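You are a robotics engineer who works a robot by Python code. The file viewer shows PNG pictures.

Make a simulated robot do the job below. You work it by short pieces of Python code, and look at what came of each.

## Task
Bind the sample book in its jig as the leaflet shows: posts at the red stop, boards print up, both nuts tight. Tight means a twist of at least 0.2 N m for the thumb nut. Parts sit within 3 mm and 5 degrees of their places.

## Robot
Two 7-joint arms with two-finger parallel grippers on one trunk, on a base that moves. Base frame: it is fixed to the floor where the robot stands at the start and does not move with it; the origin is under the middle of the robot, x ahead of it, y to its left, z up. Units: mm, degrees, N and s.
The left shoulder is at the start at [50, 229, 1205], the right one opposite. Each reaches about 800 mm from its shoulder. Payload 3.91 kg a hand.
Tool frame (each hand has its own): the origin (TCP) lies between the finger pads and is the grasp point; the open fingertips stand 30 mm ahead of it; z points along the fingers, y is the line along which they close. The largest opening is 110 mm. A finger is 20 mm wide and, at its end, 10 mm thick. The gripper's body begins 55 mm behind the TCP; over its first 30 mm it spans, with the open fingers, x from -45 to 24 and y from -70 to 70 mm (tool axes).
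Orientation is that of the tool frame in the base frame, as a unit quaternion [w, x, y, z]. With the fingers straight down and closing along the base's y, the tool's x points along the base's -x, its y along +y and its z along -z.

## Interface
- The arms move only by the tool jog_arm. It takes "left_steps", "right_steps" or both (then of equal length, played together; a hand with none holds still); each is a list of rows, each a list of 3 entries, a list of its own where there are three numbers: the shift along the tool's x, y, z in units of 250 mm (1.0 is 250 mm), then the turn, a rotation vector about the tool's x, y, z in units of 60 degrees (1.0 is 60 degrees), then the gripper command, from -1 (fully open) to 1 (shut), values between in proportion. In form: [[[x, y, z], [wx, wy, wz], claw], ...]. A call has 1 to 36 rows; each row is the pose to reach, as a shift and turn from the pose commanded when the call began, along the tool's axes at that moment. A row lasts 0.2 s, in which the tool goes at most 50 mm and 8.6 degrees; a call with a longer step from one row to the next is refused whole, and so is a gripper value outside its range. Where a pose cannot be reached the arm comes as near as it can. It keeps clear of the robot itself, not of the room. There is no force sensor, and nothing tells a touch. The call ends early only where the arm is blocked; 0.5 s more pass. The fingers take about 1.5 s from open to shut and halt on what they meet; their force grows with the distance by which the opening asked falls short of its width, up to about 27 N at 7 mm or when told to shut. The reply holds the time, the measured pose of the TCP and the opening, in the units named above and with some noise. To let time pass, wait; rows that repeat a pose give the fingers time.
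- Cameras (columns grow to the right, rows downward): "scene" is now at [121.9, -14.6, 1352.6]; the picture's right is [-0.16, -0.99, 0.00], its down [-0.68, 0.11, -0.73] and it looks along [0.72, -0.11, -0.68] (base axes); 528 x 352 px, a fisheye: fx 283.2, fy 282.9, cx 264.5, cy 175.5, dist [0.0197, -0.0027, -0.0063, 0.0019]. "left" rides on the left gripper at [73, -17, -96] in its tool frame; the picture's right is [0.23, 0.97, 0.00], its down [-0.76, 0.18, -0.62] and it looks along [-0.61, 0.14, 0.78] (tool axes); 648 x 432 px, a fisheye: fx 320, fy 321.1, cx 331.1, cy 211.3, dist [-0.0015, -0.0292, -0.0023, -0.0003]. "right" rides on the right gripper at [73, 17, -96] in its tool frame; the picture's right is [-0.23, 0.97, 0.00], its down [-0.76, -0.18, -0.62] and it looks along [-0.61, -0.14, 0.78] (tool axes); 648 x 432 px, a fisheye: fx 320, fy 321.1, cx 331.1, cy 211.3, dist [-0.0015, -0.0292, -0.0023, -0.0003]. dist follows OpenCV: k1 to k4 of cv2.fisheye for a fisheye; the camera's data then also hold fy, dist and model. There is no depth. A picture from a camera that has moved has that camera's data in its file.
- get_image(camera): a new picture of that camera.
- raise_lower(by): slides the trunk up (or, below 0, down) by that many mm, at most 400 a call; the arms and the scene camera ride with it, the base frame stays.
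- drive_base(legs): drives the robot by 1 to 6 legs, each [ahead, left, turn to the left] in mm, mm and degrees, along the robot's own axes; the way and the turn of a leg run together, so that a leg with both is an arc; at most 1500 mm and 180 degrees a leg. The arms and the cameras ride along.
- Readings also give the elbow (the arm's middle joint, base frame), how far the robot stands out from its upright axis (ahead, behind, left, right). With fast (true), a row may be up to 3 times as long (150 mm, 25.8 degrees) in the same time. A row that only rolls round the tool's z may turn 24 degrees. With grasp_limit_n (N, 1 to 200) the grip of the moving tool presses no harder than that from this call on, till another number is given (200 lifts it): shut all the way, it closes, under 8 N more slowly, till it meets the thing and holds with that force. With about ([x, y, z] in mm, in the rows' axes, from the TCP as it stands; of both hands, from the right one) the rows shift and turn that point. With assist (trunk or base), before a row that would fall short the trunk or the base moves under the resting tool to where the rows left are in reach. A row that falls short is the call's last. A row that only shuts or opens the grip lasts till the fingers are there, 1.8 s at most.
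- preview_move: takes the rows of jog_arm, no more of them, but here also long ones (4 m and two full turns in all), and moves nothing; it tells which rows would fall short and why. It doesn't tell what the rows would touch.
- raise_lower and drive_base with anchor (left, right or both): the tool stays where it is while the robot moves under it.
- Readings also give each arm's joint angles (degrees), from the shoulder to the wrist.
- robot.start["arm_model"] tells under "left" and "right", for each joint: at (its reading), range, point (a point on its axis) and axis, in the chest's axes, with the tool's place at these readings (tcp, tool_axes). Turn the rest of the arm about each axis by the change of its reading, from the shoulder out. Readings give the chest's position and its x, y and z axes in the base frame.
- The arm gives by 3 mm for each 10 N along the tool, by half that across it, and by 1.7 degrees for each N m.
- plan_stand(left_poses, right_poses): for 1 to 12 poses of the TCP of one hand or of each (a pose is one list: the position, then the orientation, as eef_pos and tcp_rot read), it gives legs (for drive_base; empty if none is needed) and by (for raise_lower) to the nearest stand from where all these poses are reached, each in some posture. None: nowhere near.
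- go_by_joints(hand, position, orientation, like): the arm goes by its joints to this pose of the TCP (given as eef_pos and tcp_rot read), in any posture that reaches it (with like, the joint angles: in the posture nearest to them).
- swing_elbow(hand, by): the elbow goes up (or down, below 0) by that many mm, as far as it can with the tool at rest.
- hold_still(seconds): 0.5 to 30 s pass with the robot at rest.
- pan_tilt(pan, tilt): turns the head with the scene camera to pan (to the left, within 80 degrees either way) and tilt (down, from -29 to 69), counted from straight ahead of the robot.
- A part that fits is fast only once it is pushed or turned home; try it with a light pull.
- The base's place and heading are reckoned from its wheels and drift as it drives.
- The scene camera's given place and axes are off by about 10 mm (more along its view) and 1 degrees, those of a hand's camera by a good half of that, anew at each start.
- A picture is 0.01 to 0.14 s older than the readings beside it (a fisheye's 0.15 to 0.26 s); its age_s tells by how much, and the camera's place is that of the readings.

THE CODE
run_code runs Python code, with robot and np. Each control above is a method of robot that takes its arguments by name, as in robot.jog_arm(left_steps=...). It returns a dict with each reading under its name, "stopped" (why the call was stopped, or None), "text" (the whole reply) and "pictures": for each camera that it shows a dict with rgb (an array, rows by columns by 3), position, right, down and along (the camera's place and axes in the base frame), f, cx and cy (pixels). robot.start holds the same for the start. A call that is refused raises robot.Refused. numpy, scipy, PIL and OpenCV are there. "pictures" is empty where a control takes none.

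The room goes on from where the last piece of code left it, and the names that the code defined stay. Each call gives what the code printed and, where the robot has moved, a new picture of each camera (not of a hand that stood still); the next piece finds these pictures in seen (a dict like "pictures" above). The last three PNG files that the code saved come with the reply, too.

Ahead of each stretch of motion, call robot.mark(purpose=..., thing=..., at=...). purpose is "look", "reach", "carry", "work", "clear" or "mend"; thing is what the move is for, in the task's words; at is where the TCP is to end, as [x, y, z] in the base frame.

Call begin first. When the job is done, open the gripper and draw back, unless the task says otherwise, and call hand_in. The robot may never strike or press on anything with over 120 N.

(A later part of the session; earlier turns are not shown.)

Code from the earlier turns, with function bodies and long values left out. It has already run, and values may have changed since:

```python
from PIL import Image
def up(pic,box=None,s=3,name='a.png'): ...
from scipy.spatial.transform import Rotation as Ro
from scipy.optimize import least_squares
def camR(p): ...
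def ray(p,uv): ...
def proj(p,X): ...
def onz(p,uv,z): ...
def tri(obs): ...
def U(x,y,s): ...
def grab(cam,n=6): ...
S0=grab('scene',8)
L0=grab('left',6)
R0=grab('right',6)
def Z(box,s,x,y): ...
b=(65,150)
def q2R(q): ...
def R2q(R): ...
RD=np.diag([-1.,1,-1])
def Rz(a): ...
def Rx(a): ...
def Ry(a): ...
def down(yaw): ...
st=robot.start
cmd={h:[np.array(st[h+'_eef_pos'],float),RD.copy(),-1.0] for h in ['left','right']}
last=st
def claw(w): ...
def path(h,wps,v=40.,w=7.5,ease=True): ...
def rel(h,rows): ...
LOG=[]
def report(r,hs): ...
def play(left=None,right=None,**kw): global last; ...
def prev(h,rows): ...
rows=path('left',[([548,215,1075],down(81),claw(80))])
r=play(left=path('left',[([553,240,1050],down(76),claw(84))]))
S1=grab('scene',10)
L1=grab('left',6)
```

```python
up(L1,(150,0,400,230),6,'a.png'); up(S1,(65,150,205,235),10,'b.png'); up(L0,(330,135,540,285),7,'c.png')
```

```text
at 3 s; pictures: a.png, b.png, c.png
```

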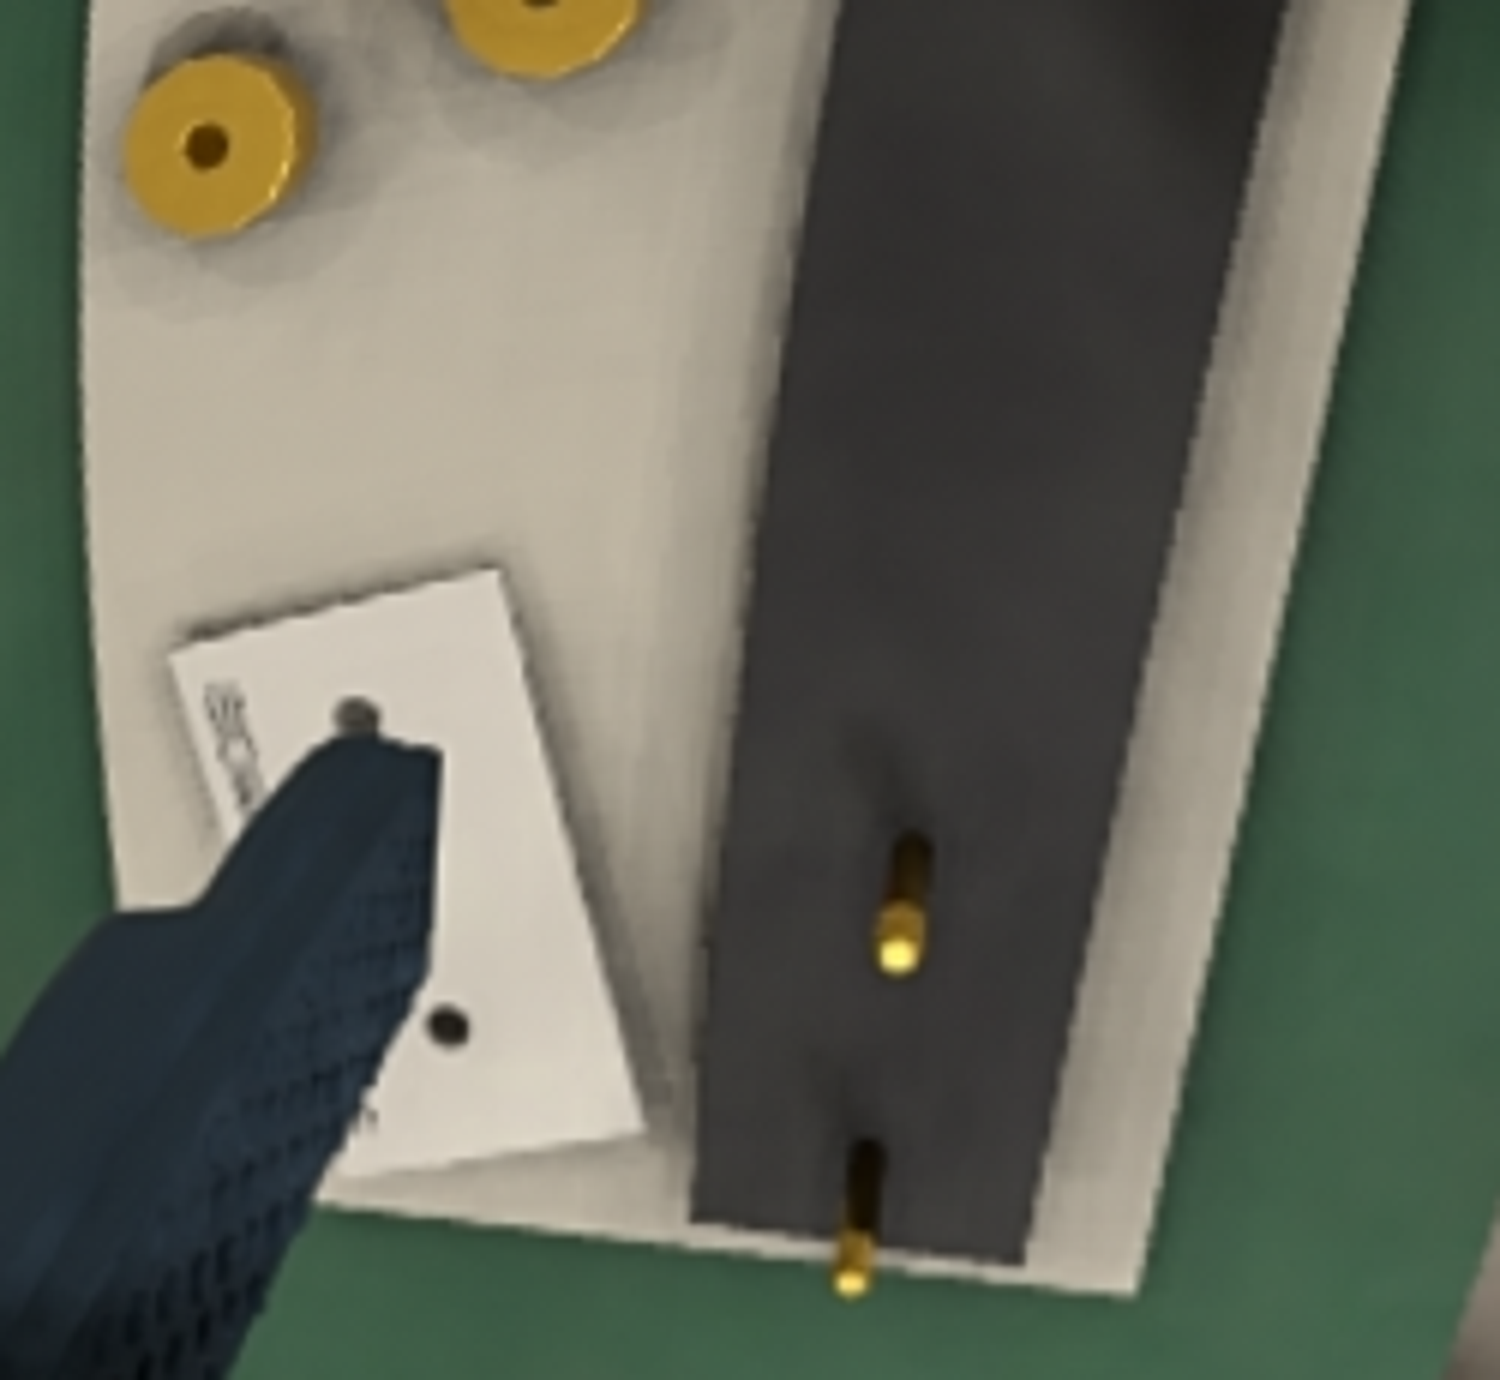

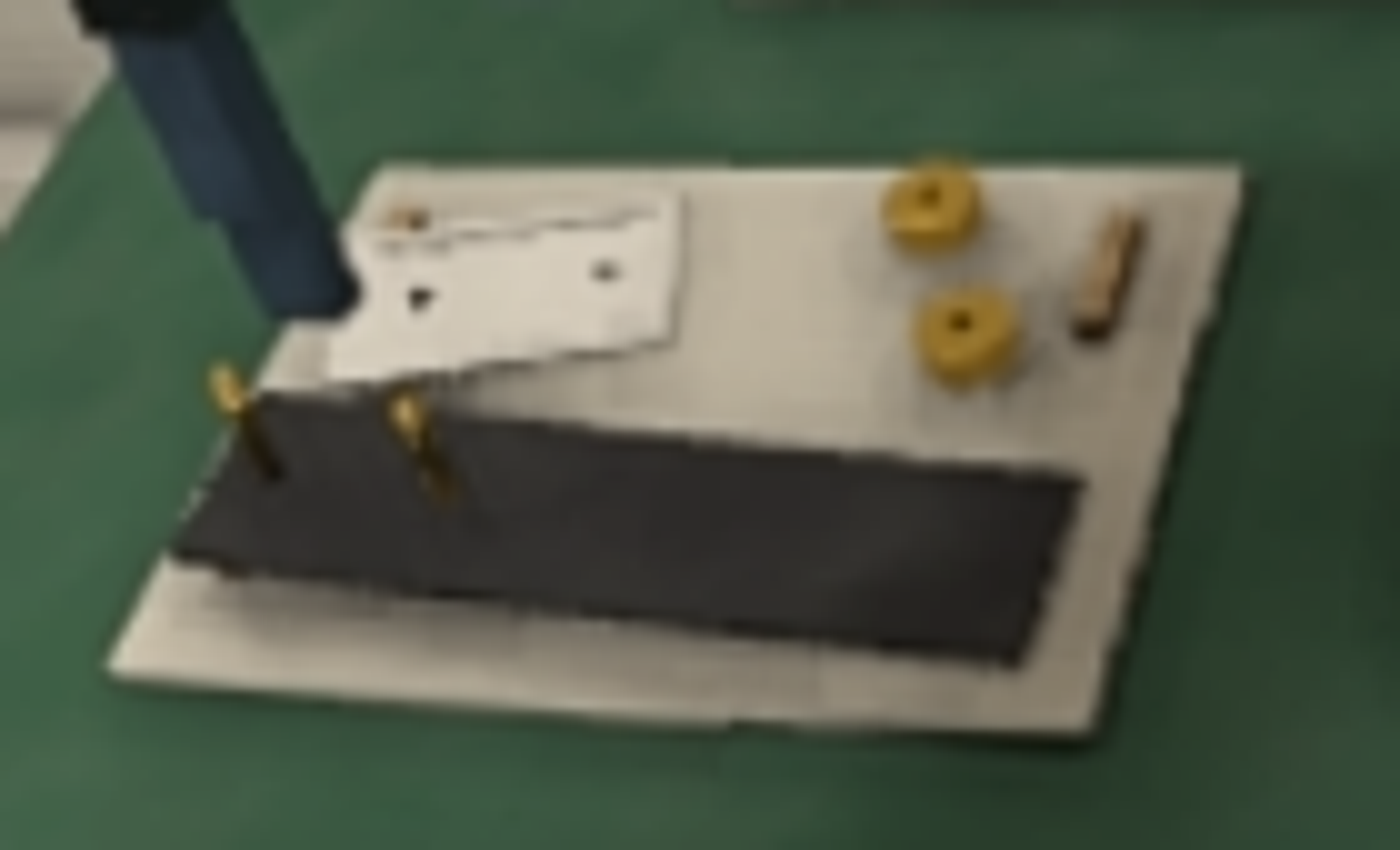

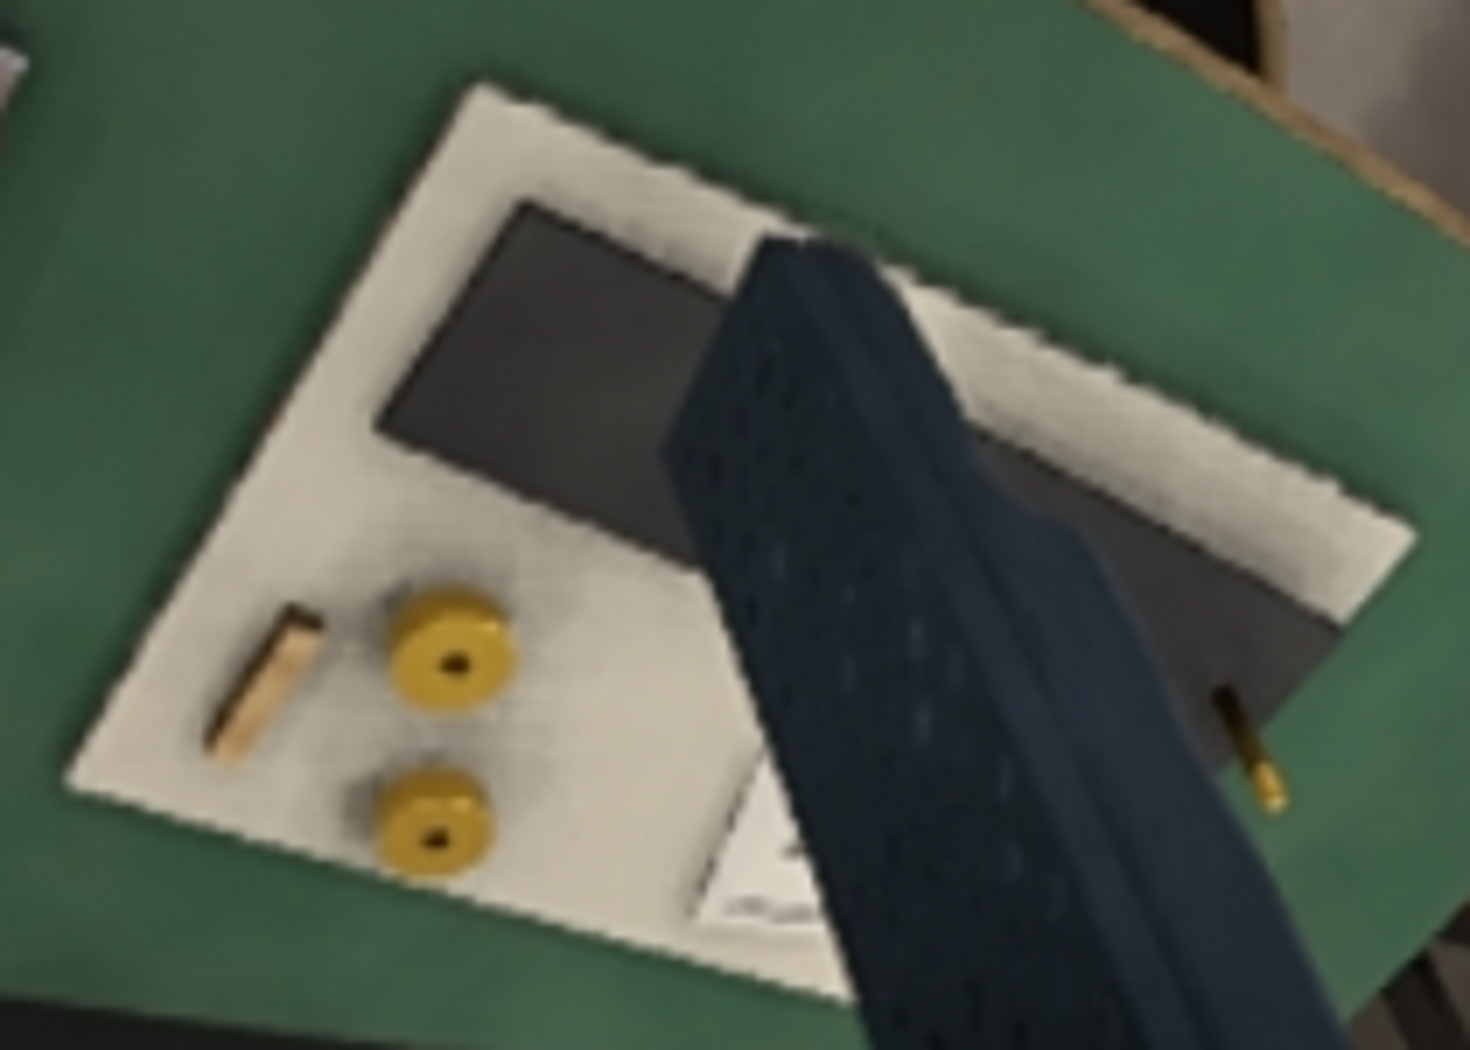

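```python
from PIL import ImageDraw
def tag(p,h,r=None):
    r=r or last
    p['h']=h
    if h!='scene':
        p['tp']=np.array(r[h+'_eef_pos'],float); p['tR']=q2R(r[h+'_tcp_rot']); p['w']=r[h+'_width']; p['q']=r[h+'_joint angles']
    p['chest']=np.array(r['chest position'])
    return p
tag(L0,'left',st); tag(R0,'right',st); tag(S0,'scene',st); tag(L1,'left'); tag(S1,'scene')
for p in [L0,L1,R0]:
    print(p['tR'].T@(p['position']-p['tp']), np.round(p['tR'].T@camR(p),4).tolist())
def show(p,box,s,name,pts=None,lines=None,gain=1.,gam=1.,grid=0,uvs=None):
    a=p['rgbf'] if 'rgbf' in p else p['rgb'].astype(float)
    a=np.clip(255*(np.clip(a*gain,0,255)/255)**gam,0,255).astype(np.uint8)
    if box is None: box=(0,0,a.shape[1],a.shape[0])
    box=[int(round(x)) for x in box]
    im=Image.fromarray(a).crop(box); im=im.resize((int(im.width*s),int(im.height*s)),Image.BICUBIC)
    d=ImageDraw.Draw(im)
    T=lambda uv:((uv[0]-box[0]+.5)*s-.5,(uv[1]-box[1]+.5)*s-.5)
    if grid:
        for x in range(-(-box[0]//grid)*grid,box[2],grid):
            X=T((x,0))[0]; d.line([(X,0),(X,10)],fill=(0,255,255)); d.text((X+2,10),str(x),fill=(0,255,255))
        for y in range(-(-box[1]//grid)*grid,box[3],grid):
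            Y=T((0,y))[1]; d.line([(0,Y),(10,Y)],fill=(0,255,255)); d.text((12,Y-5),str(y),fill=(0,255,255))
    P2=[]
    if pts is not None: P2+=list(proj(p,np.array(pts,float).reshape(-1,3)))
    if uvs is not None: P2+=list(uvs)
    for uv in P2:
        x,y=T(uv); d.line([(x-5,y),(x+5,y)],fill=(255,0,255)); d.line([(x,y-5),(x,y+5)],fill=(255,0,255))
    for ln in (lines or []):
        ln=np.array(ln,float); Q=[]
        for a_,b_ in zip(ln[:-1],ln[1:]):
            n=max(2,int(np.linalg.norm(b_-a_)/4)); Q+=list(np.linspace(a_,b_,n))
        d.line([T(uv) for uv in proj(p,np.array(Q))],fill=(0,255,255))
    if name: im.save(name)
    return im
def fingers(p):
    w=p['w']/2; out=[]
    for s in (-1,1):
        out.append([p['tp']+p['tR']@np.array(v) for v in [(10,s*w,-20),(10,s*w,30),(-10,s*w,30),(-10,s*w,-20)]])
        out.append([p['tp']+p['tR']@np.array(v) for v in [(10,s*w,30),(10,s*(w+10),30),(10,s*(w+10),0)]])
    return out
show(L1,(90,100,520,300),3.6,'a.png',lines=fingers(L1),gam=.6)
show(L0,(60,100,560,300),3.1,'b.png',lines=fingers(L0),gam=.6)
show(R0,(100,110,580,320),3.2,'c.png',lines=fingers(R0),gam=.6)
```

```text
[ 74.6 -16.2 -94.8] [[0.2266, -0.7618, -0.6069], [0.974, 0.1767, 0.1419], [-0.0008, -0.6232, 0.782]]
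[ 73.34 -15.29 -95.77] [[0.227, -0.7621, -0.6063], [0.9739, 0.1764, 0.1429], [-0.0019, -0.6229, 0.7823]]
[ 70.2   18.29 -95.96] [[-0.227, -0.7617, -0.6068], [0.9739, -0.1765, -0.1428], [0.0017, -0.6234, 0.7819]]
at 3 s; pictures: a.png, b.png, c.png
```

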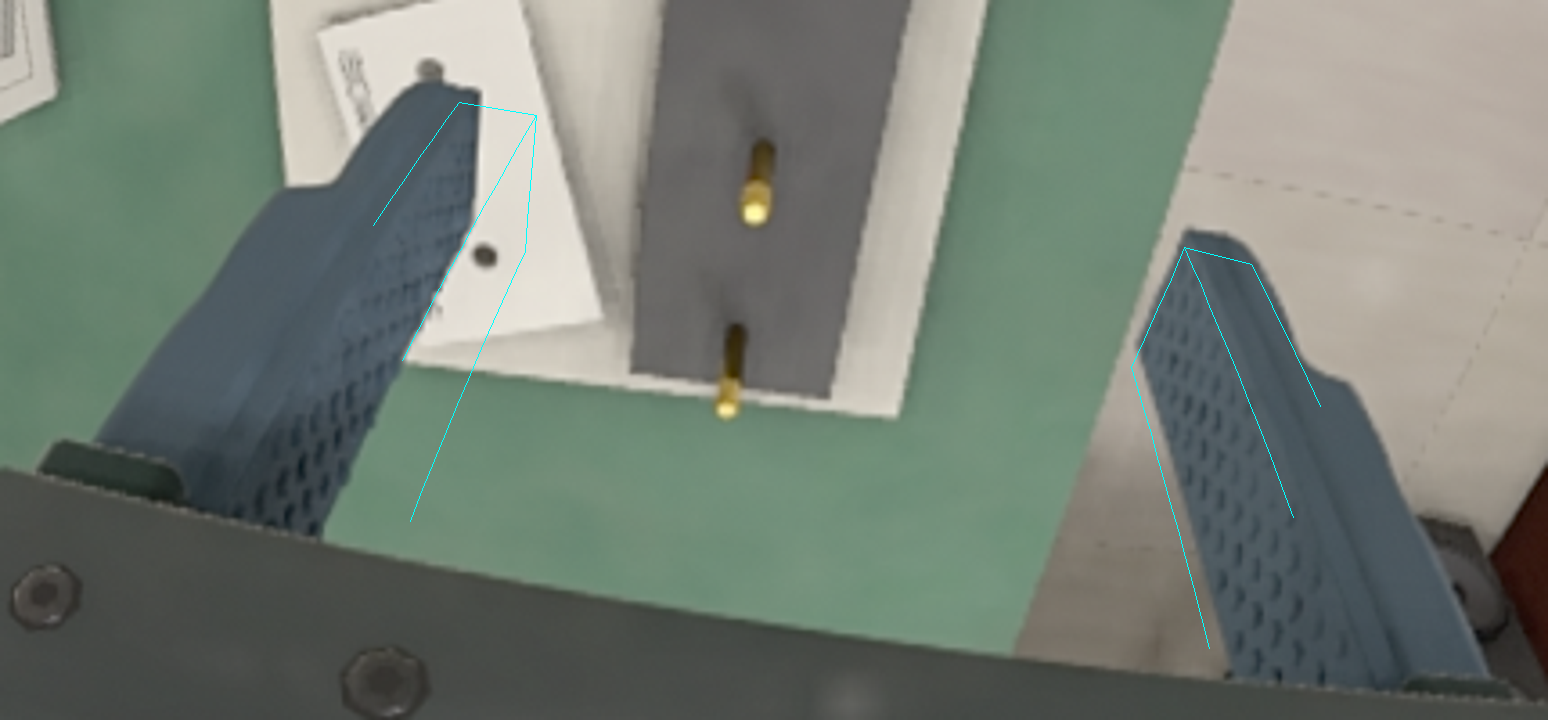

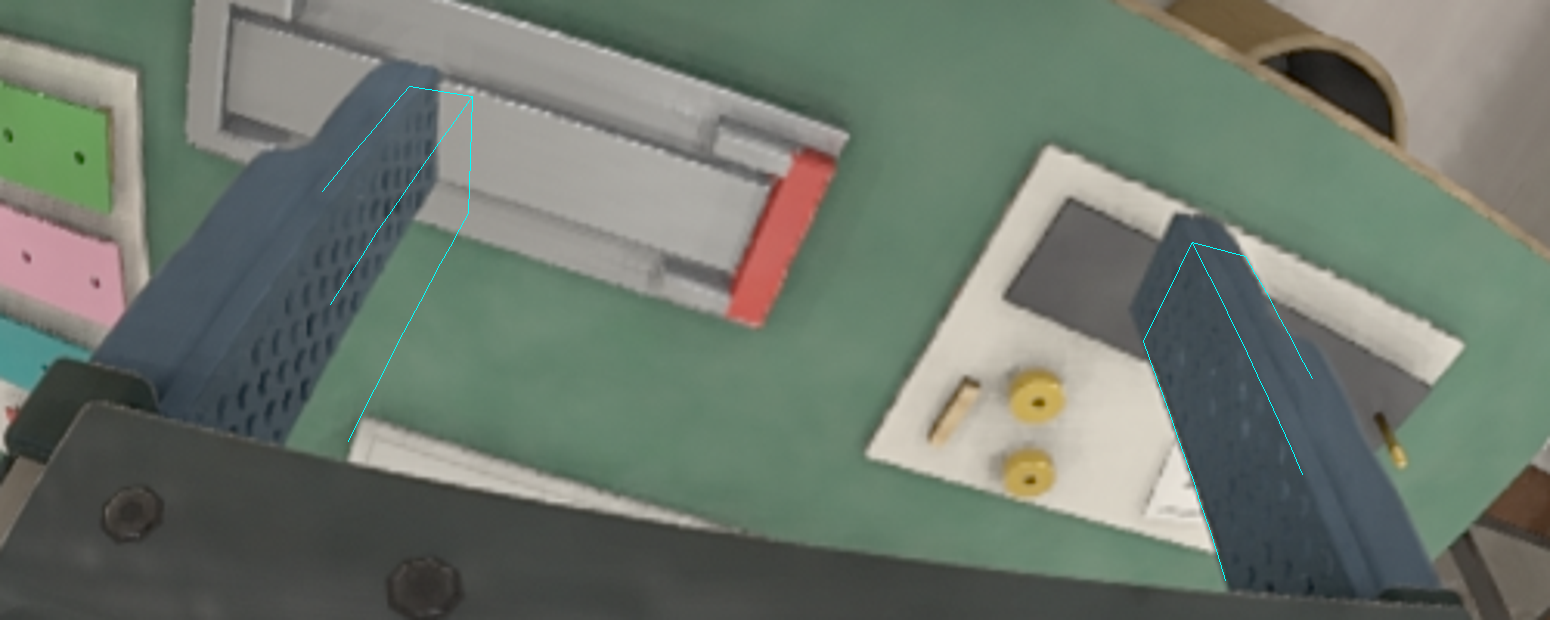

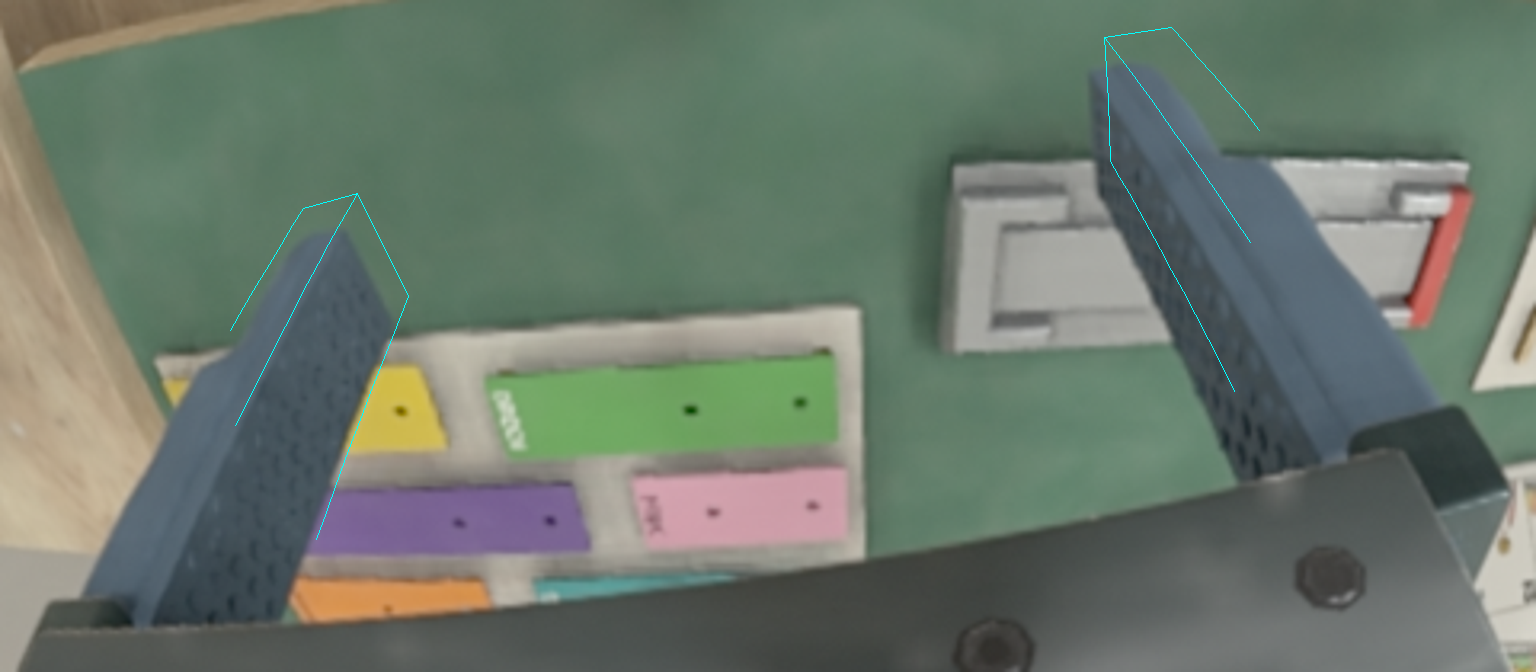

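```python
L1b=tag(grab('left',6),'left'); R1=tag(grab('right',4),'right')
print(L1b['position'],L1['position'],L1b['age_s'],R1['position'],R0['position'])
print(np.abs(L1b['rgbf']-L1['rgbf']).mean(), np.abs(r['pictures']['left']['rgb']-L1['rgbf']).mean(), r['pictures']['left']['position'],r['pictures']['left']['age_s'])
show(L1b,(90,100,520,300),3.6,'a.png',lines=fingers(L1b),gam=.6)
q=dict(r['pictures']['left']); show(q,(90,100,520,300),3.6,'b.png',gam=.6)
```

```text
[ 549.   166.9 1146. ] [ 549.   166.9 1146. ] 0.214 [ 247.2 -251.5 1254. ] [ 247.3 -251.6 1254. ]
Traceback (most recent call last):
  File "code8", line 4, in <module>
    print(np.abs(L1b['rgbf']-L1['rgbf']).mean(), np.abs(r['pictures']['left']['rgb']-L1['rgbf']).mean(), r['pictures']['left']['position'],r['pictures']['left']['age_s'])
                                                        ~~~~~~~~~~~~~^^^^^^^^
KeyError: 'left'
at 3 s; pictures: none, as the robot has not moved
```

```python
print(np.abs(L1b['rgbf']-L1['rgbf']).mean(), list(seen.keys()) if 'seen' in globals() else None)
show(L1b,(90,100,520,300),3.6,'a.png',lines=fingers(L1b),gam=.6)
show(L0,(90,100,520,300),3.6,'b.png',lines=fingers(L0),gam=.6)
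```

```text
1.6523582374383985 ['scene', 'right', 'left']
at 3 s; pictures: a.png, b.png
```

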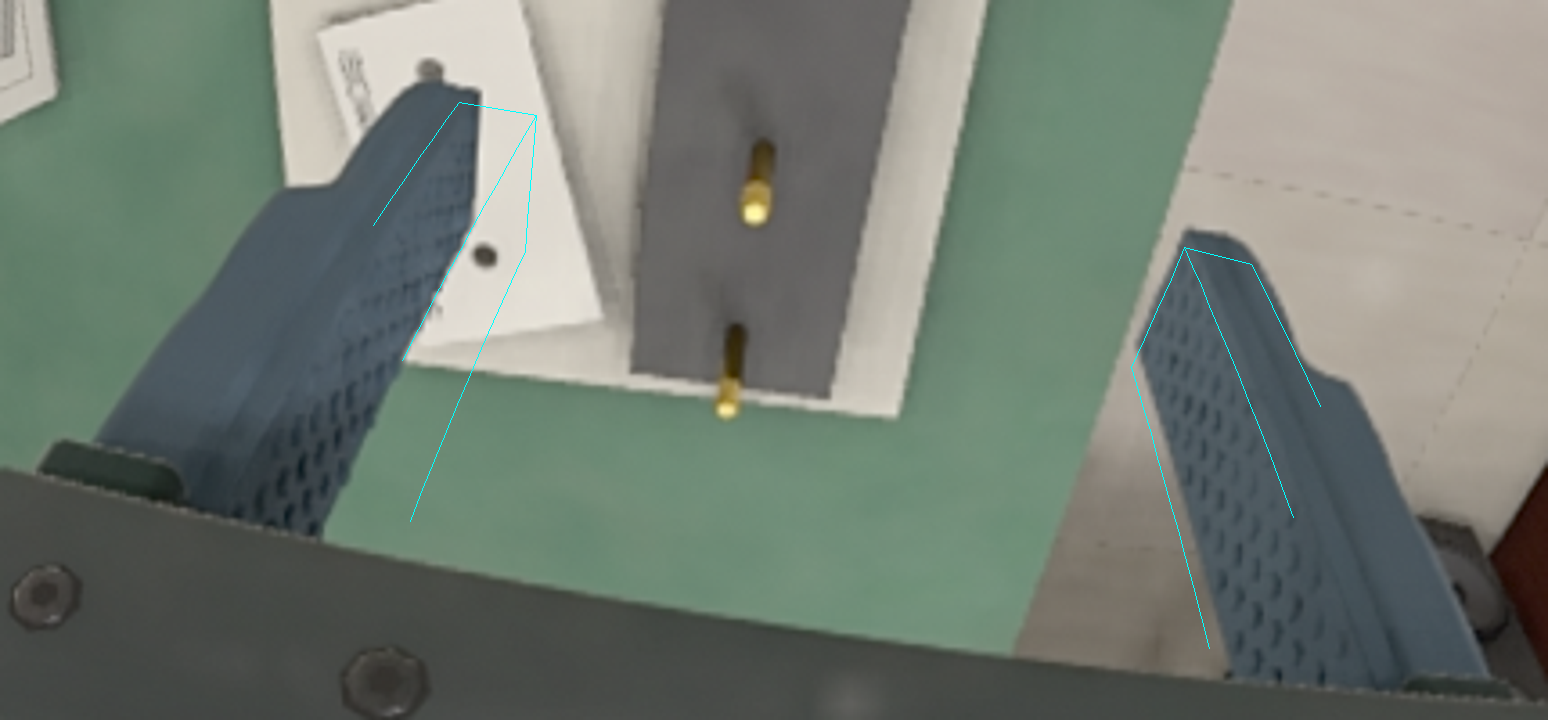

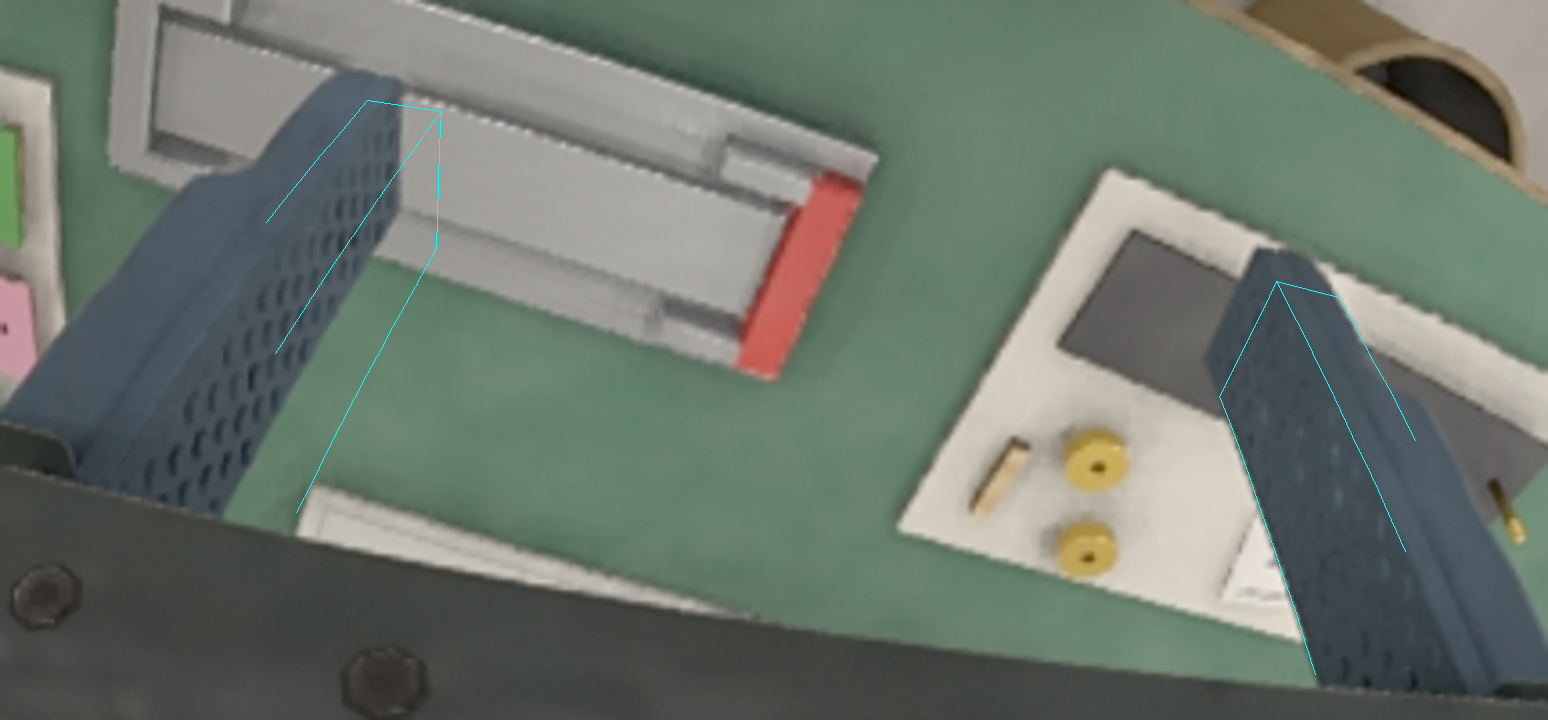

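```python
show(R0,(385,140,648,245),6,'a.png',gam=.8)
show(L0,(110,70,345,215),6.5,'b.png',gam=.8)
show(R0,(140,195,380,305),6.5,'c.png',gam=.8)
```

```text
at 3 s; pictures: a.png, b.png, c.png
```

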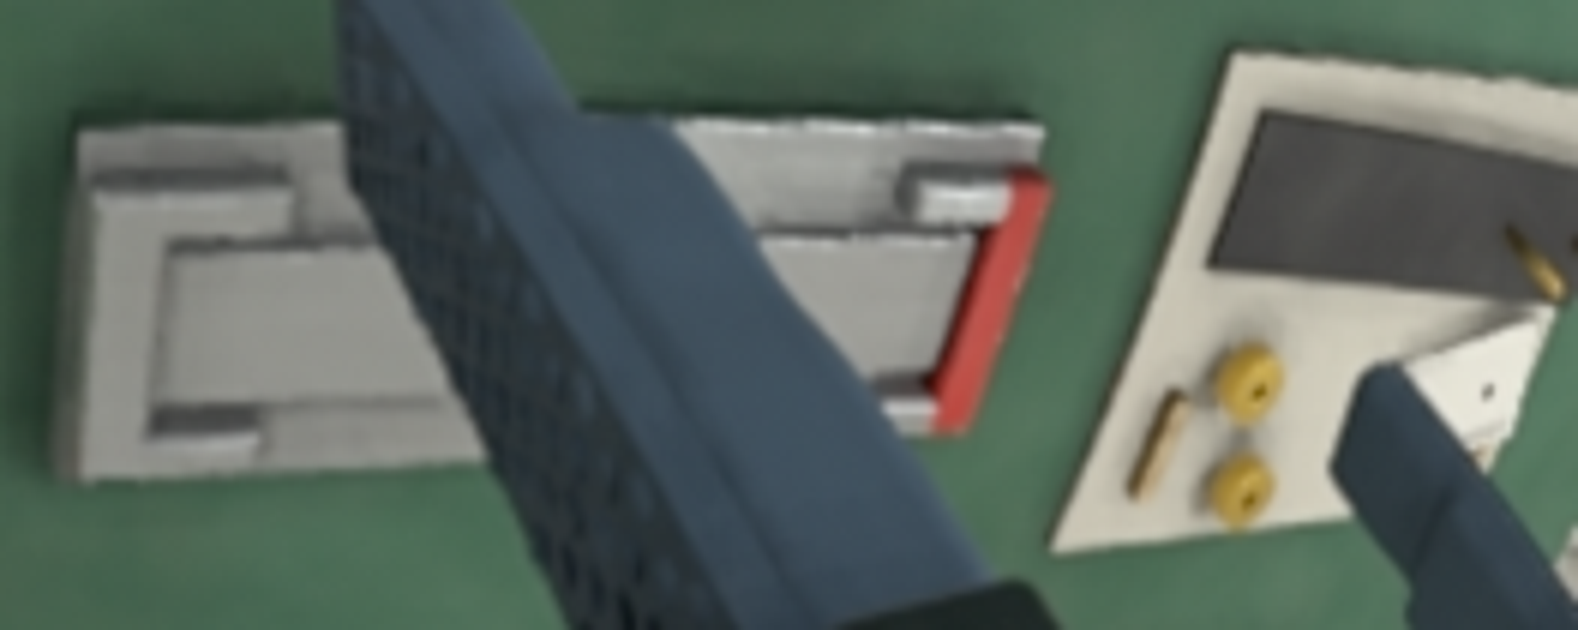

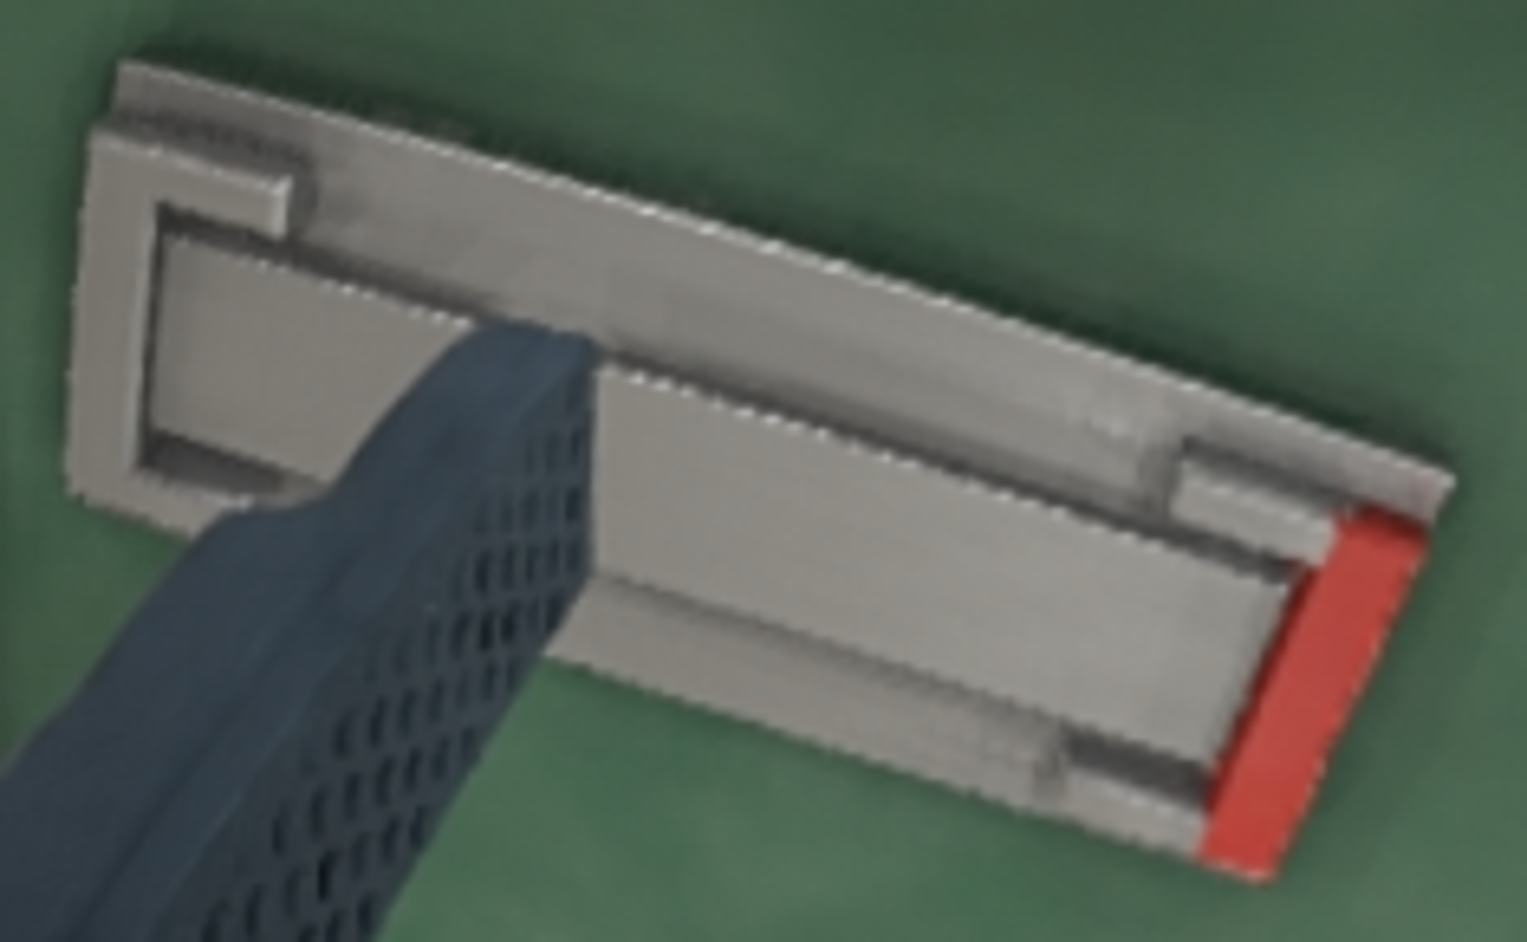

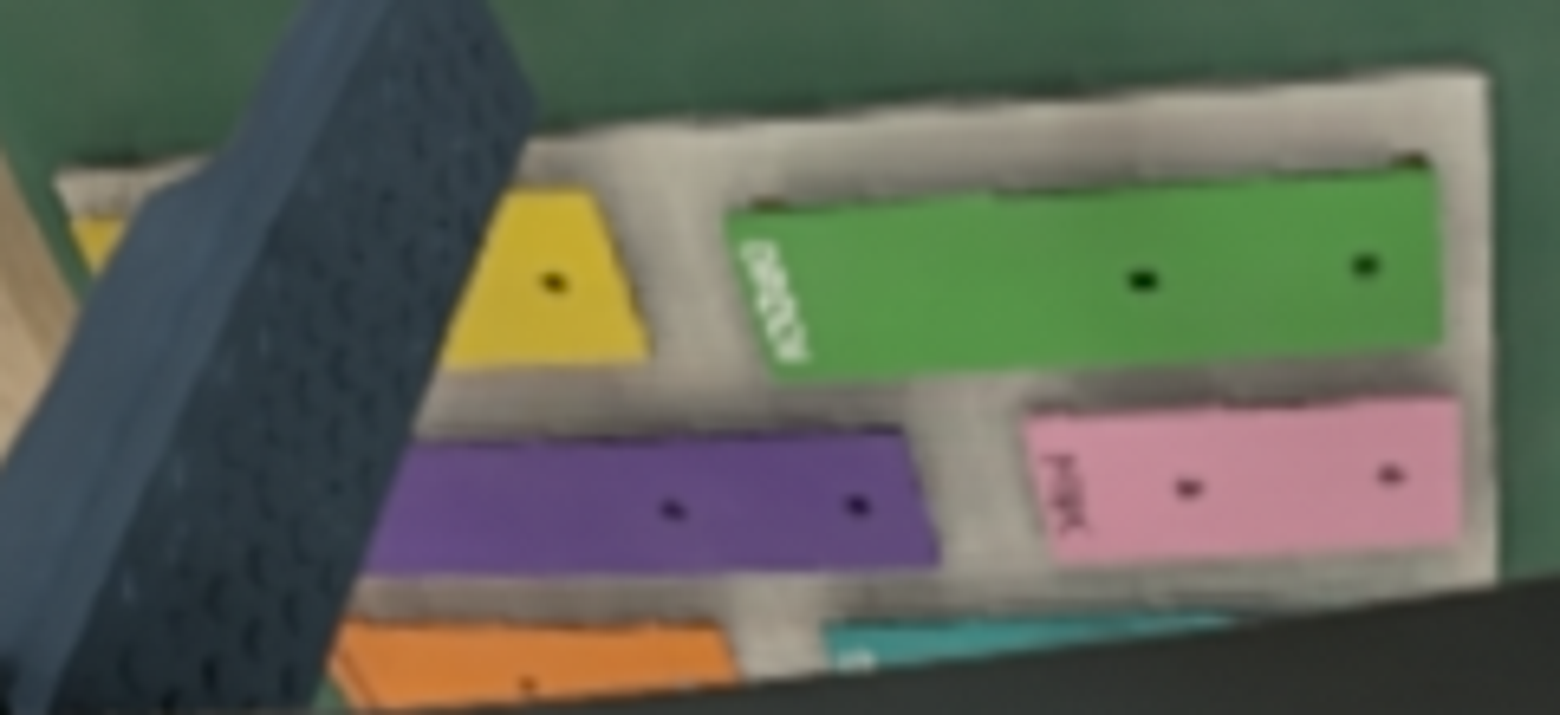

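```python
def orth(M): u,s,vt=np.linalg.svd(M); return u@vt
MR={'left':orth(np.array([[0.2269,0.9739,-0.0005],[-0.7618,0.177,-0.6232],[-0.6068,0.1421,0.7821]]).T),
    'right':orth(np.array([[-0.2269,0.9739,0.0005],[-0.7618,-0.177,-0.6232],[-0.6068,-0.1421,0.7821]]).T)}
MP={'left':np.array([73,-17,-96.]),'right':np.array([73,17,-96.])}
PIC={'S0':S0,'L0':L0,'L1':L1,'R0':R0}
OBS=[]   # (pic, name, uv, sigma)
def add(pic,box,s,d,sig=.5):
    for k,xy in d.items(): OBS.append((pic,k,np.array(Z(box,s,*xy)),sig))
add('S0',(65,150),10,dict(T1NL=(107,668),T1NR=(1090,728),T1FR=(1248,167),T1FL=(380,165),bFL=(255,393),bFR=(1087,473),bNR=(1018,660),bNL=(170,548),p1b=(272,475),p1t=(222,370),p2b=(445,490),p2t=(402,398),nN=(962,322),nF=(930,196),wFR=(682,195),wNR=(672,340),wNL=(328,383),wh1=(420,297),wh2=(605,270)))
add('L1',(150,0),6,dict(T1NL=(1137,1296),bNL=(1024,1266),bFL=(691,1220),p1b=(868,1152),p1t=(850,1281),p2b=(913,848),p2t=(897,955),nF=(206,147),nN=(540,-14),wFR=(167,656),wNR=(497,569),wNL=(646,1131),wh2=(357,717),wh1=(448,1026)),.4)
add('L0',(330,135),7,dict(T1NR=(478,82),T1NL=(1420,533),T1FR=(65,780),bNR=(524,203),bFR=(373,428),bNL=(1343,627),p1b=(1224,696),p1t=(1273,800),nN=(455,664),nF=(435,839),wFR=(696,922)),.4)
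add('R0',(385,140),6,dict(T1NR=(1234,53),T1FR=(1050,552),bNR=(1265,110),bFR=(1208,266),p2b=(1513,235),p2t=(1558,290),nN=(1258,392),nF=(1250,498),wNL=(1556,308),wh1=(1489,391),jNL=(1045,123),jNR=(78,130),rON=(1053,182),rOF=(965,433),rIF=(935,430),gIN=(168,240),gIF=(148,440)))
add('L0',(110,70),6.5,dict(jNR=(121,60),jNL=(1455,478),rON=(1431,540),rOF=(1274,882),rIF=(1196,858),rIN=(1341,515),gIN=(159,203),gIF=(138,467),gOF=(66,490),gON=(92,133)))
add('S0',(195,165),10,dict(jNL=(138,487),jNR=(1390,497),rON=(140,422),rOF=(190,152),rIF=(260,152),rIN=(217,425),gIF=(1268,205),gIN=(1298,385),gOF=(1333,172),gON=(1384,425)),.6)
add('R0',(140,195),6.5,dict(T2NL=(1487,72),T2NR=(53,177),green1=(1365,265),green2=(1143,280),pink1=(1391,474),pink2=(1188,488),purple1=(857,506),purple2=(673,510),yellow1=(554,282)),.35)
add('S0',(310,105),9,dict(T2NL=(307,780),T2NR=(1412,738),green1=(387,625),green2=(562,623),pink1=(318,456),pink2=(482,453),purple1=(746,454),yellow1=(1017,640)),.35)
add('L0',(0,0),2.5,dict(green1=(214,377),green2=(157,359),pink1=(227,478),pink2=(172,457),purple1=(94,427),purple2=(55,411),yellow1=(38,308),T2NL=(260,307),tabNL=(1470,517)))
add('S0',(0,0),3,dict(tabNL=(92,700),lfBL=(413,447),lfTL=(405,128),tabFL=(322,350)),.7)
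add('R0',(0,0),2.5,dict(lfBL=(1498,630),lfTL=(1518,942)),.7)
add('L1',(0,0),2.5,dict(lfBL=(265,317),tabFL=(124,604)),.7)
TOBS=[] # (hand, kind, uv, sigma)
def addt(h,box,s,d,sig=.6):
    for k,xy in d.items(): TOBS.append((h,k,np.array(Z(box,s,*xy)),sig))
addt('left',(90,100),3.6,{('f',1,-55):(402,80),('f',-1,-55):(400,212),('f',1,55):(1256,250),('f',-1,55):(1205,358)},1.)
addt('right',(100,110),3.2,{('f',1,-55):(343,228),('f',-1,-55):(395,330),('f',1,55):(1090,72),('f',-1,55):(1099,195)},1.)
addt('left',(0,0),2.5,{('s',2,-1):(256,664),('s',1,-1):(492,724),('s',1,1):(1134,804),('s',2,1):(1308,804)})
addt('right',(0,0),2.5,{('s',2,-1):(299,830),('s',1,-1):(441,835),('s',1,1):(1026,784),('s',2,1):(1289,725)})
G={'left':np.zeros(6),'right':np.zeros(6),'scene':np.zeros(6),'tool':np.array([24.,25,50,-70,10,30,0])}
USE='tcp'
def toolpose(p):
    R=camR(p)@MR[p['h']].T
    return (p['tp'] if USE=='tcp' else p['position']-R@MP[p['h']]),R
def rv(v): return Ro.from_rotvec(np.radians(v)).as_matrix()
def mk(p,pos,R):
    q={k:p[k] for k in ('f','fy','cx','cy','dist','rgb','rgbf','h','w','tp','tR') if k in p}
    q['position']=pos; q['right'],q['down'],q['along']=R.T; return q
def cal(p,g=None,d=None):
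    g=g or G; h=p['h']; e=g[h]
    if h=='scene': return mk(p,p['position']+e[:3],rv(e[3:])@camR(p))
    t,R=toolpose(p)
    if d is not None: t=t+d[:3]; R=rv(d[3:])@R
    q=mk(p,t+R@(MP[h]+e[:3]),R@rv(e[3:])@MR[h]); q['tp']=t; q['tR']=R; return q
def tcam(h,g=None):
    g=g or G; e=g[h]; return mk(L0 if h=='left' else R0,MP[h]+e[:3],rv(e[3:])@MR[h])
def toolpt(k,T):
    if k[0]=='f': return np.array([k[1]*T[4],k[2]+np.sign(k[2])*T[6],T[5]])
    return np.array([T[0],k[2]*T[k[1]],T[3]])
PT={}; DP={}
def BA(extra=None,verbose=True,spos=.7,srot=.06):
    from collections import Counter
    cnt=Counter(o[1] for o in OBS); names=[k for k in cnt if cnt[k]>1]
    for k in names:
        if k not in PT: PT[k]=tri([(cal(PIC[o[0]]),o[2]) for o in OBS if o[1]==k])[0]
    hp=[k for k in PIC if PIC[k]['h']!='scene' and any(o[0]==k for o in OBS)]
    x0=np.concatenate([G['left'],G['right'],G['scene'],G['tool']]+[DP.get(k,np.zeros(6)) for k in hp]+[PT[k] for k in names])
    idx={k:i for i,k in enumerate(names)}
    by={}
    for o in OBS:
        if o[1] in idx: by.setdefault(o[0],[]).append(o)
    def unpack(x):
        g={'left':x[:6],'right':x[6:12],'scene':x[12:18],'tool':x[18:25]}
        d={k:x[25+6*i:31+6*i] for i,k in enumerate(hp)}
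        return g,d,x[25+6*len(hp):].reshape(-1,3)
    def res(x,det=False):
        g,d,X=unpack(x); out=[]; D=[]
        for k,os_ in by.items():
            c=cal(PIC[k],g,d.get(k)); e=proj(c,X[[idx[o[1]] for o in os_]])-np.array([o[2] for o in os_])
            out.append((e/np.array([o[3] for o in os_])[:,None]).ravel())
            if det: D+=[(k,o[1],ee) for o,ee in zip(os_,e)]
        for h in ('left','right'):
            os_=[o for o in TOBS if o[0]==h]; e=proj(tcam(h,g),np.array([toolpt(o[1],g['tool']) for o in os_]))-np.array([o[2] for o in os_])
            out.append((e/np.array([o[3] for o in os_])[:,None]).ravel())
            if det: D+=[(h,o[1],ee) for o,ee in zip(os_,e)]
            out.append(g[h]/np.array([4,4,4,.6,.6,.6]))
        out.append(g['scene']/np.array([10,10,10,1,1,1]))
        out.append((g['tool']-np.array([24.,25,50,-70,10,30,0]))/np.array([3,30,30,15,.5,.5,.5]))
        for k in hp: out.append(d[k]/np.array([spos]*3+[srot]*3))
        if extra: out.append(np.array(extra({k:X[i] for k,i in idx.items()}),float))
        return D if det else np.concatenate(out)
    s=least_squares(res,x0,loss='soft_l1',f_scale=2.,x_scale='jac',max_nfev=40)
    g,d,X=unpack(s.x); G.update({k:v.copy() for k,v in g.items()}); DP.update({k:v.copy() for k,v in d.items()}); PT.update({k:X[i].copy() for k,i in idx.items()})
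    C=np.sqrt(np.diag(np.linalg.inv(s.jac.T@s.jac))); gs,ds,Xs=unpack(C)
    print('cost',2*s.cost,'dof',len(s.fun)-len(s.x))
    for k in g: print(k,g[k],'+-',gs[k])
    for k in d: print(k,d[k])
    if verbose:
        for k,i in idx.items(): print(k,X[i],Xs[i])
    print([(a,b,np.round(e,1).tolist()) for a,b,e in res(s.x,True) if np.abs(e).max()>.9])
def ex(X):
    o=[(X[k][2]-X['T1NL'][2])/.4 for k in ['T1NR','T1FR','T2NL','T2NR']]
    o+=[(X['nN'][2]-X['nF'][2])/.2,(X['jNL'][2]-X['jNR'][2])/.3,(X['tabNL'][2]-X['tabFL'][2])/.5]
    o+=[(X[k][2]-X['rON'][2])/.3 for k in ['rOF','rIF','rIN']]+[(X[k][2]-X['gIN'][2])/.3 for k in ['gIF','gOF','gON']]
    o+=[(X[k][2]-X['green1'][2])/.3 for k in ['green2','pink1','pink2','purple1','purple2','yellow1']]
    return o
BA(ex)
```

```text
cost 87.52566157168741 dof 156
left [-2.17  5.41  1.18 -0.33 -0.17  0.25] +- [0.8  0.25 1.04 0.07 0.19 0.11]
right [0.03 5.49 1.91 0.24 0.38 0.33] +- [0.78 0.44 1.03 0.09 0.18 0.11]
scene [-5.9  10.13 -4.65 -0.14 -0.28 -0.23] +- [2.08 1.8  2.25 0.11 0.26 0.13]
tool [ 23.41  24.95  45.49 -62.83   9.7   29.93   0.3 ] +- [0.73 0.39 0.7  0.94 0.2  0.49 0.43]
L0 [-0.17 -0.03  0.36  0.   -0.   -0.01]
L1 [ 0.08 -0.04 -0.14 -0.01  0.01  0.01]
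R0 [ 0.12  0.02 -0.19 -0.01 -0.   -0.  ]
T1NL [541.52 388.42 880.5 ] [0.93 1.54 1.82]
T1NR [497.7  130.1  880.52] [0.96 0.92 1.85]
T1FR [676.63  99.95 880.49] [1.62 1.07 1.86]
bFL [615.02 357.47 896.76] [1.27 2.19 2.85]
bFR [568.96 133.52 885.22] [1.85 1.3  2.78]
bNR [516.94 145.6  883.5 ] [1.5  1.29 2.68]
bNL [560.39 366.41 898.38] [0.96 1.72 2.11]
p1b [583.98 343.2  898.9 ] [1.01 1.58 2.1 ]
p1t [583.33 340.96 933.43] [0.97 1.59 1.94]
p2b [573.26 290.93 898.11] [0.92 1.29 2.14]
p2t [573.06 291.   928.91] [0.89 1.31 2.04]
nN [614.19 165.2  895.03] [0.93 0.85 1.96]
nF [662.67 178.96 895.03] [1.1  0.93 1.96]
wFR [687.76 256.25 885.38] [1.66 1.33 2.8 ]
wNR [632.69 249.31 883.26] [1.36 1.31 3.14]
wNL [620.93 342.49 892.3 ] [1.3  2.01 2.81]
wh1 [651.46 321.8  891.07] [1.45 1.76 2.65]
wh2 [656.65 268.78 888.36] [1.71 1.59 3.42]
jNL [508.96  52.89 885.15] [1.19 0.89 1.97]
jNR [ 463.73 -211.07  885.14] [1.19 0.88 1.96]
rON [516.44  49.65 898.14] [1.22 0.87 2.13]
rOF [597.61  36.   898.09] [1.58 0.94 2.14]
rIF [594.1   20.8  898.23] [1.57 0.93 2.15]
gIN [ 488.15 -195.43  896.88] [1.21 0.84 1.92]
gIF [ 544.64 -205.11  896.87] [1.39 0.9  1.92]
rIN [514.4   33.41 898.13] [1.25 0.83 2.15]
gOF [ 552.18 -224.61  896.86] [1.53 1.23 1.94]
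gON [ 474.49 -210.79  896.87] [1.25 1.13 1.94]
T2NL [ 530.58 -261.57  880.46] [1.31 0.94 1.84]
T2NR [ 478.95 -631.58  880.51] [1.72 2.38 1.86]
green1 [ 573.12 -298.87  890.44] [1.55 1.01 2.04]
green2 [ 565.85 -350.97  890.43] [1.6  1.16 2.05]
pink1 [ 647.14 -306.68  890.46] [1.87 1.09 2.05]
pink2 [ 640.36 -359.11  890.41] [1.9  1.24 2.06]
purple1 [ 628.75 -448.01  890.4 ] [1.98 1.55 2.06]
purple2 [ 620.93 -500.27  890.44] [2.04 1.79 2.06]
yellow1 [ 535.19 -494.99  890.43] [1.68 1.7  2.06]
tabNL [504.88 530.43 873.77] [3.04 7.43 5.47]
lfBL [785.85 263.02 880.56] [3.54 1.97 3.92]
lfTL [ 944.66  242.33 1147.65] [8.37 4.46 3.33]
tabFL [1041.7   443.91  873.76] [10.76  5.96  5.49]
[('S0', 'tabFL', [-0.3, -1.3]), ('R0', 'wNL', [-2.6, 1.4]), ('R0', 'rIF', [-1.1, 0.3]), ('left', ('f', 1, 55), [0.5, -0.9]), ('left', ('f', -1, 55), [-0.4, 1.2]), ('right', ('f', -1, 55), [-0.7, -0.9])]
at 3 s; pictures: none, as the robot has not moved
```

```python
def frame(xdir,zhint=(0,0,-1)):
    x=np.array(xdir,float); x/=np.linalg.norm(x); z=np.array(zhint,float); z=z-x*(z@x); z/=np.linalg.norm(z); return np.array([x,np.cross(z,x),z]).T
def setclaw(rows,c,i0=0):
    return [(p,R,(c if i>=i0 else cc)) for i,(p,R,cc) in enumerate(rows)]
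def go(h,wps,c=None,v=40.,w=7.5,hold=0):
    rows=path(h,[(a[0],a[1]) for a in wps],v,w)
    if c is not None: rows=setclaw(rows,c)
    return rows+[rows[-1]]*hold
bl=(PT['bFL']+PT['bNL'])/2; br=(PT['bFR']+PT['bNR'])/2
Rg=frame(br-bl); gp=bl+Rg[:,0]*100
tgt=gp-Rg[:,2]*(30+42)
print(gp,tgt,Rg)
robot.mark(purpose='reach',thing='back board with the posts',at=(gp-Rg[:,2]*25).tolist())
r=play(left=go('left',[(tgt,Rg)],c=claw(74),v=30))
L2=tag(grab('left',6),'left'); PIC['L2']=L2
print(L2['tR'].T@(L2['position']-L2['tp']))
c=cal(L2)
show(c,(90,0,520,300),3.6,'a.png',lines=fingers(c)+[[PT[k] for k in ['bFL','bFR','bNR','bNL','bFL']]],pts=[PT[k] for k in ['p1b','p1t','p2b','p2t','wFR','wNR','wNL','wh1','wh2','nN','nF','T1NL']],gam=.7)
```

```text
[568.01 264.07 891.76] [567.18 259.96 963.64] [[-0.2  -0.98  0.01]
 [-0.98  0.2   0.06]
 [-0.06  0.   -1.  ]]
left pos [566.6 262.4 962.2] err [-0.58  2.44 -1.44] rot err [-0.13  0.27 -0.31] w 74.0 q [87.5, 37.4, -95.9, 71.4, -92.3, 83.7, -67.3]
t 4.6 stopped None chest [-0.7, -1.0, 1205.2] base [-2.2, -2.3, -0.0]
[ 73.16 -16.12 -95.14]
at 5 s; pictures: scene, left, a.png
```

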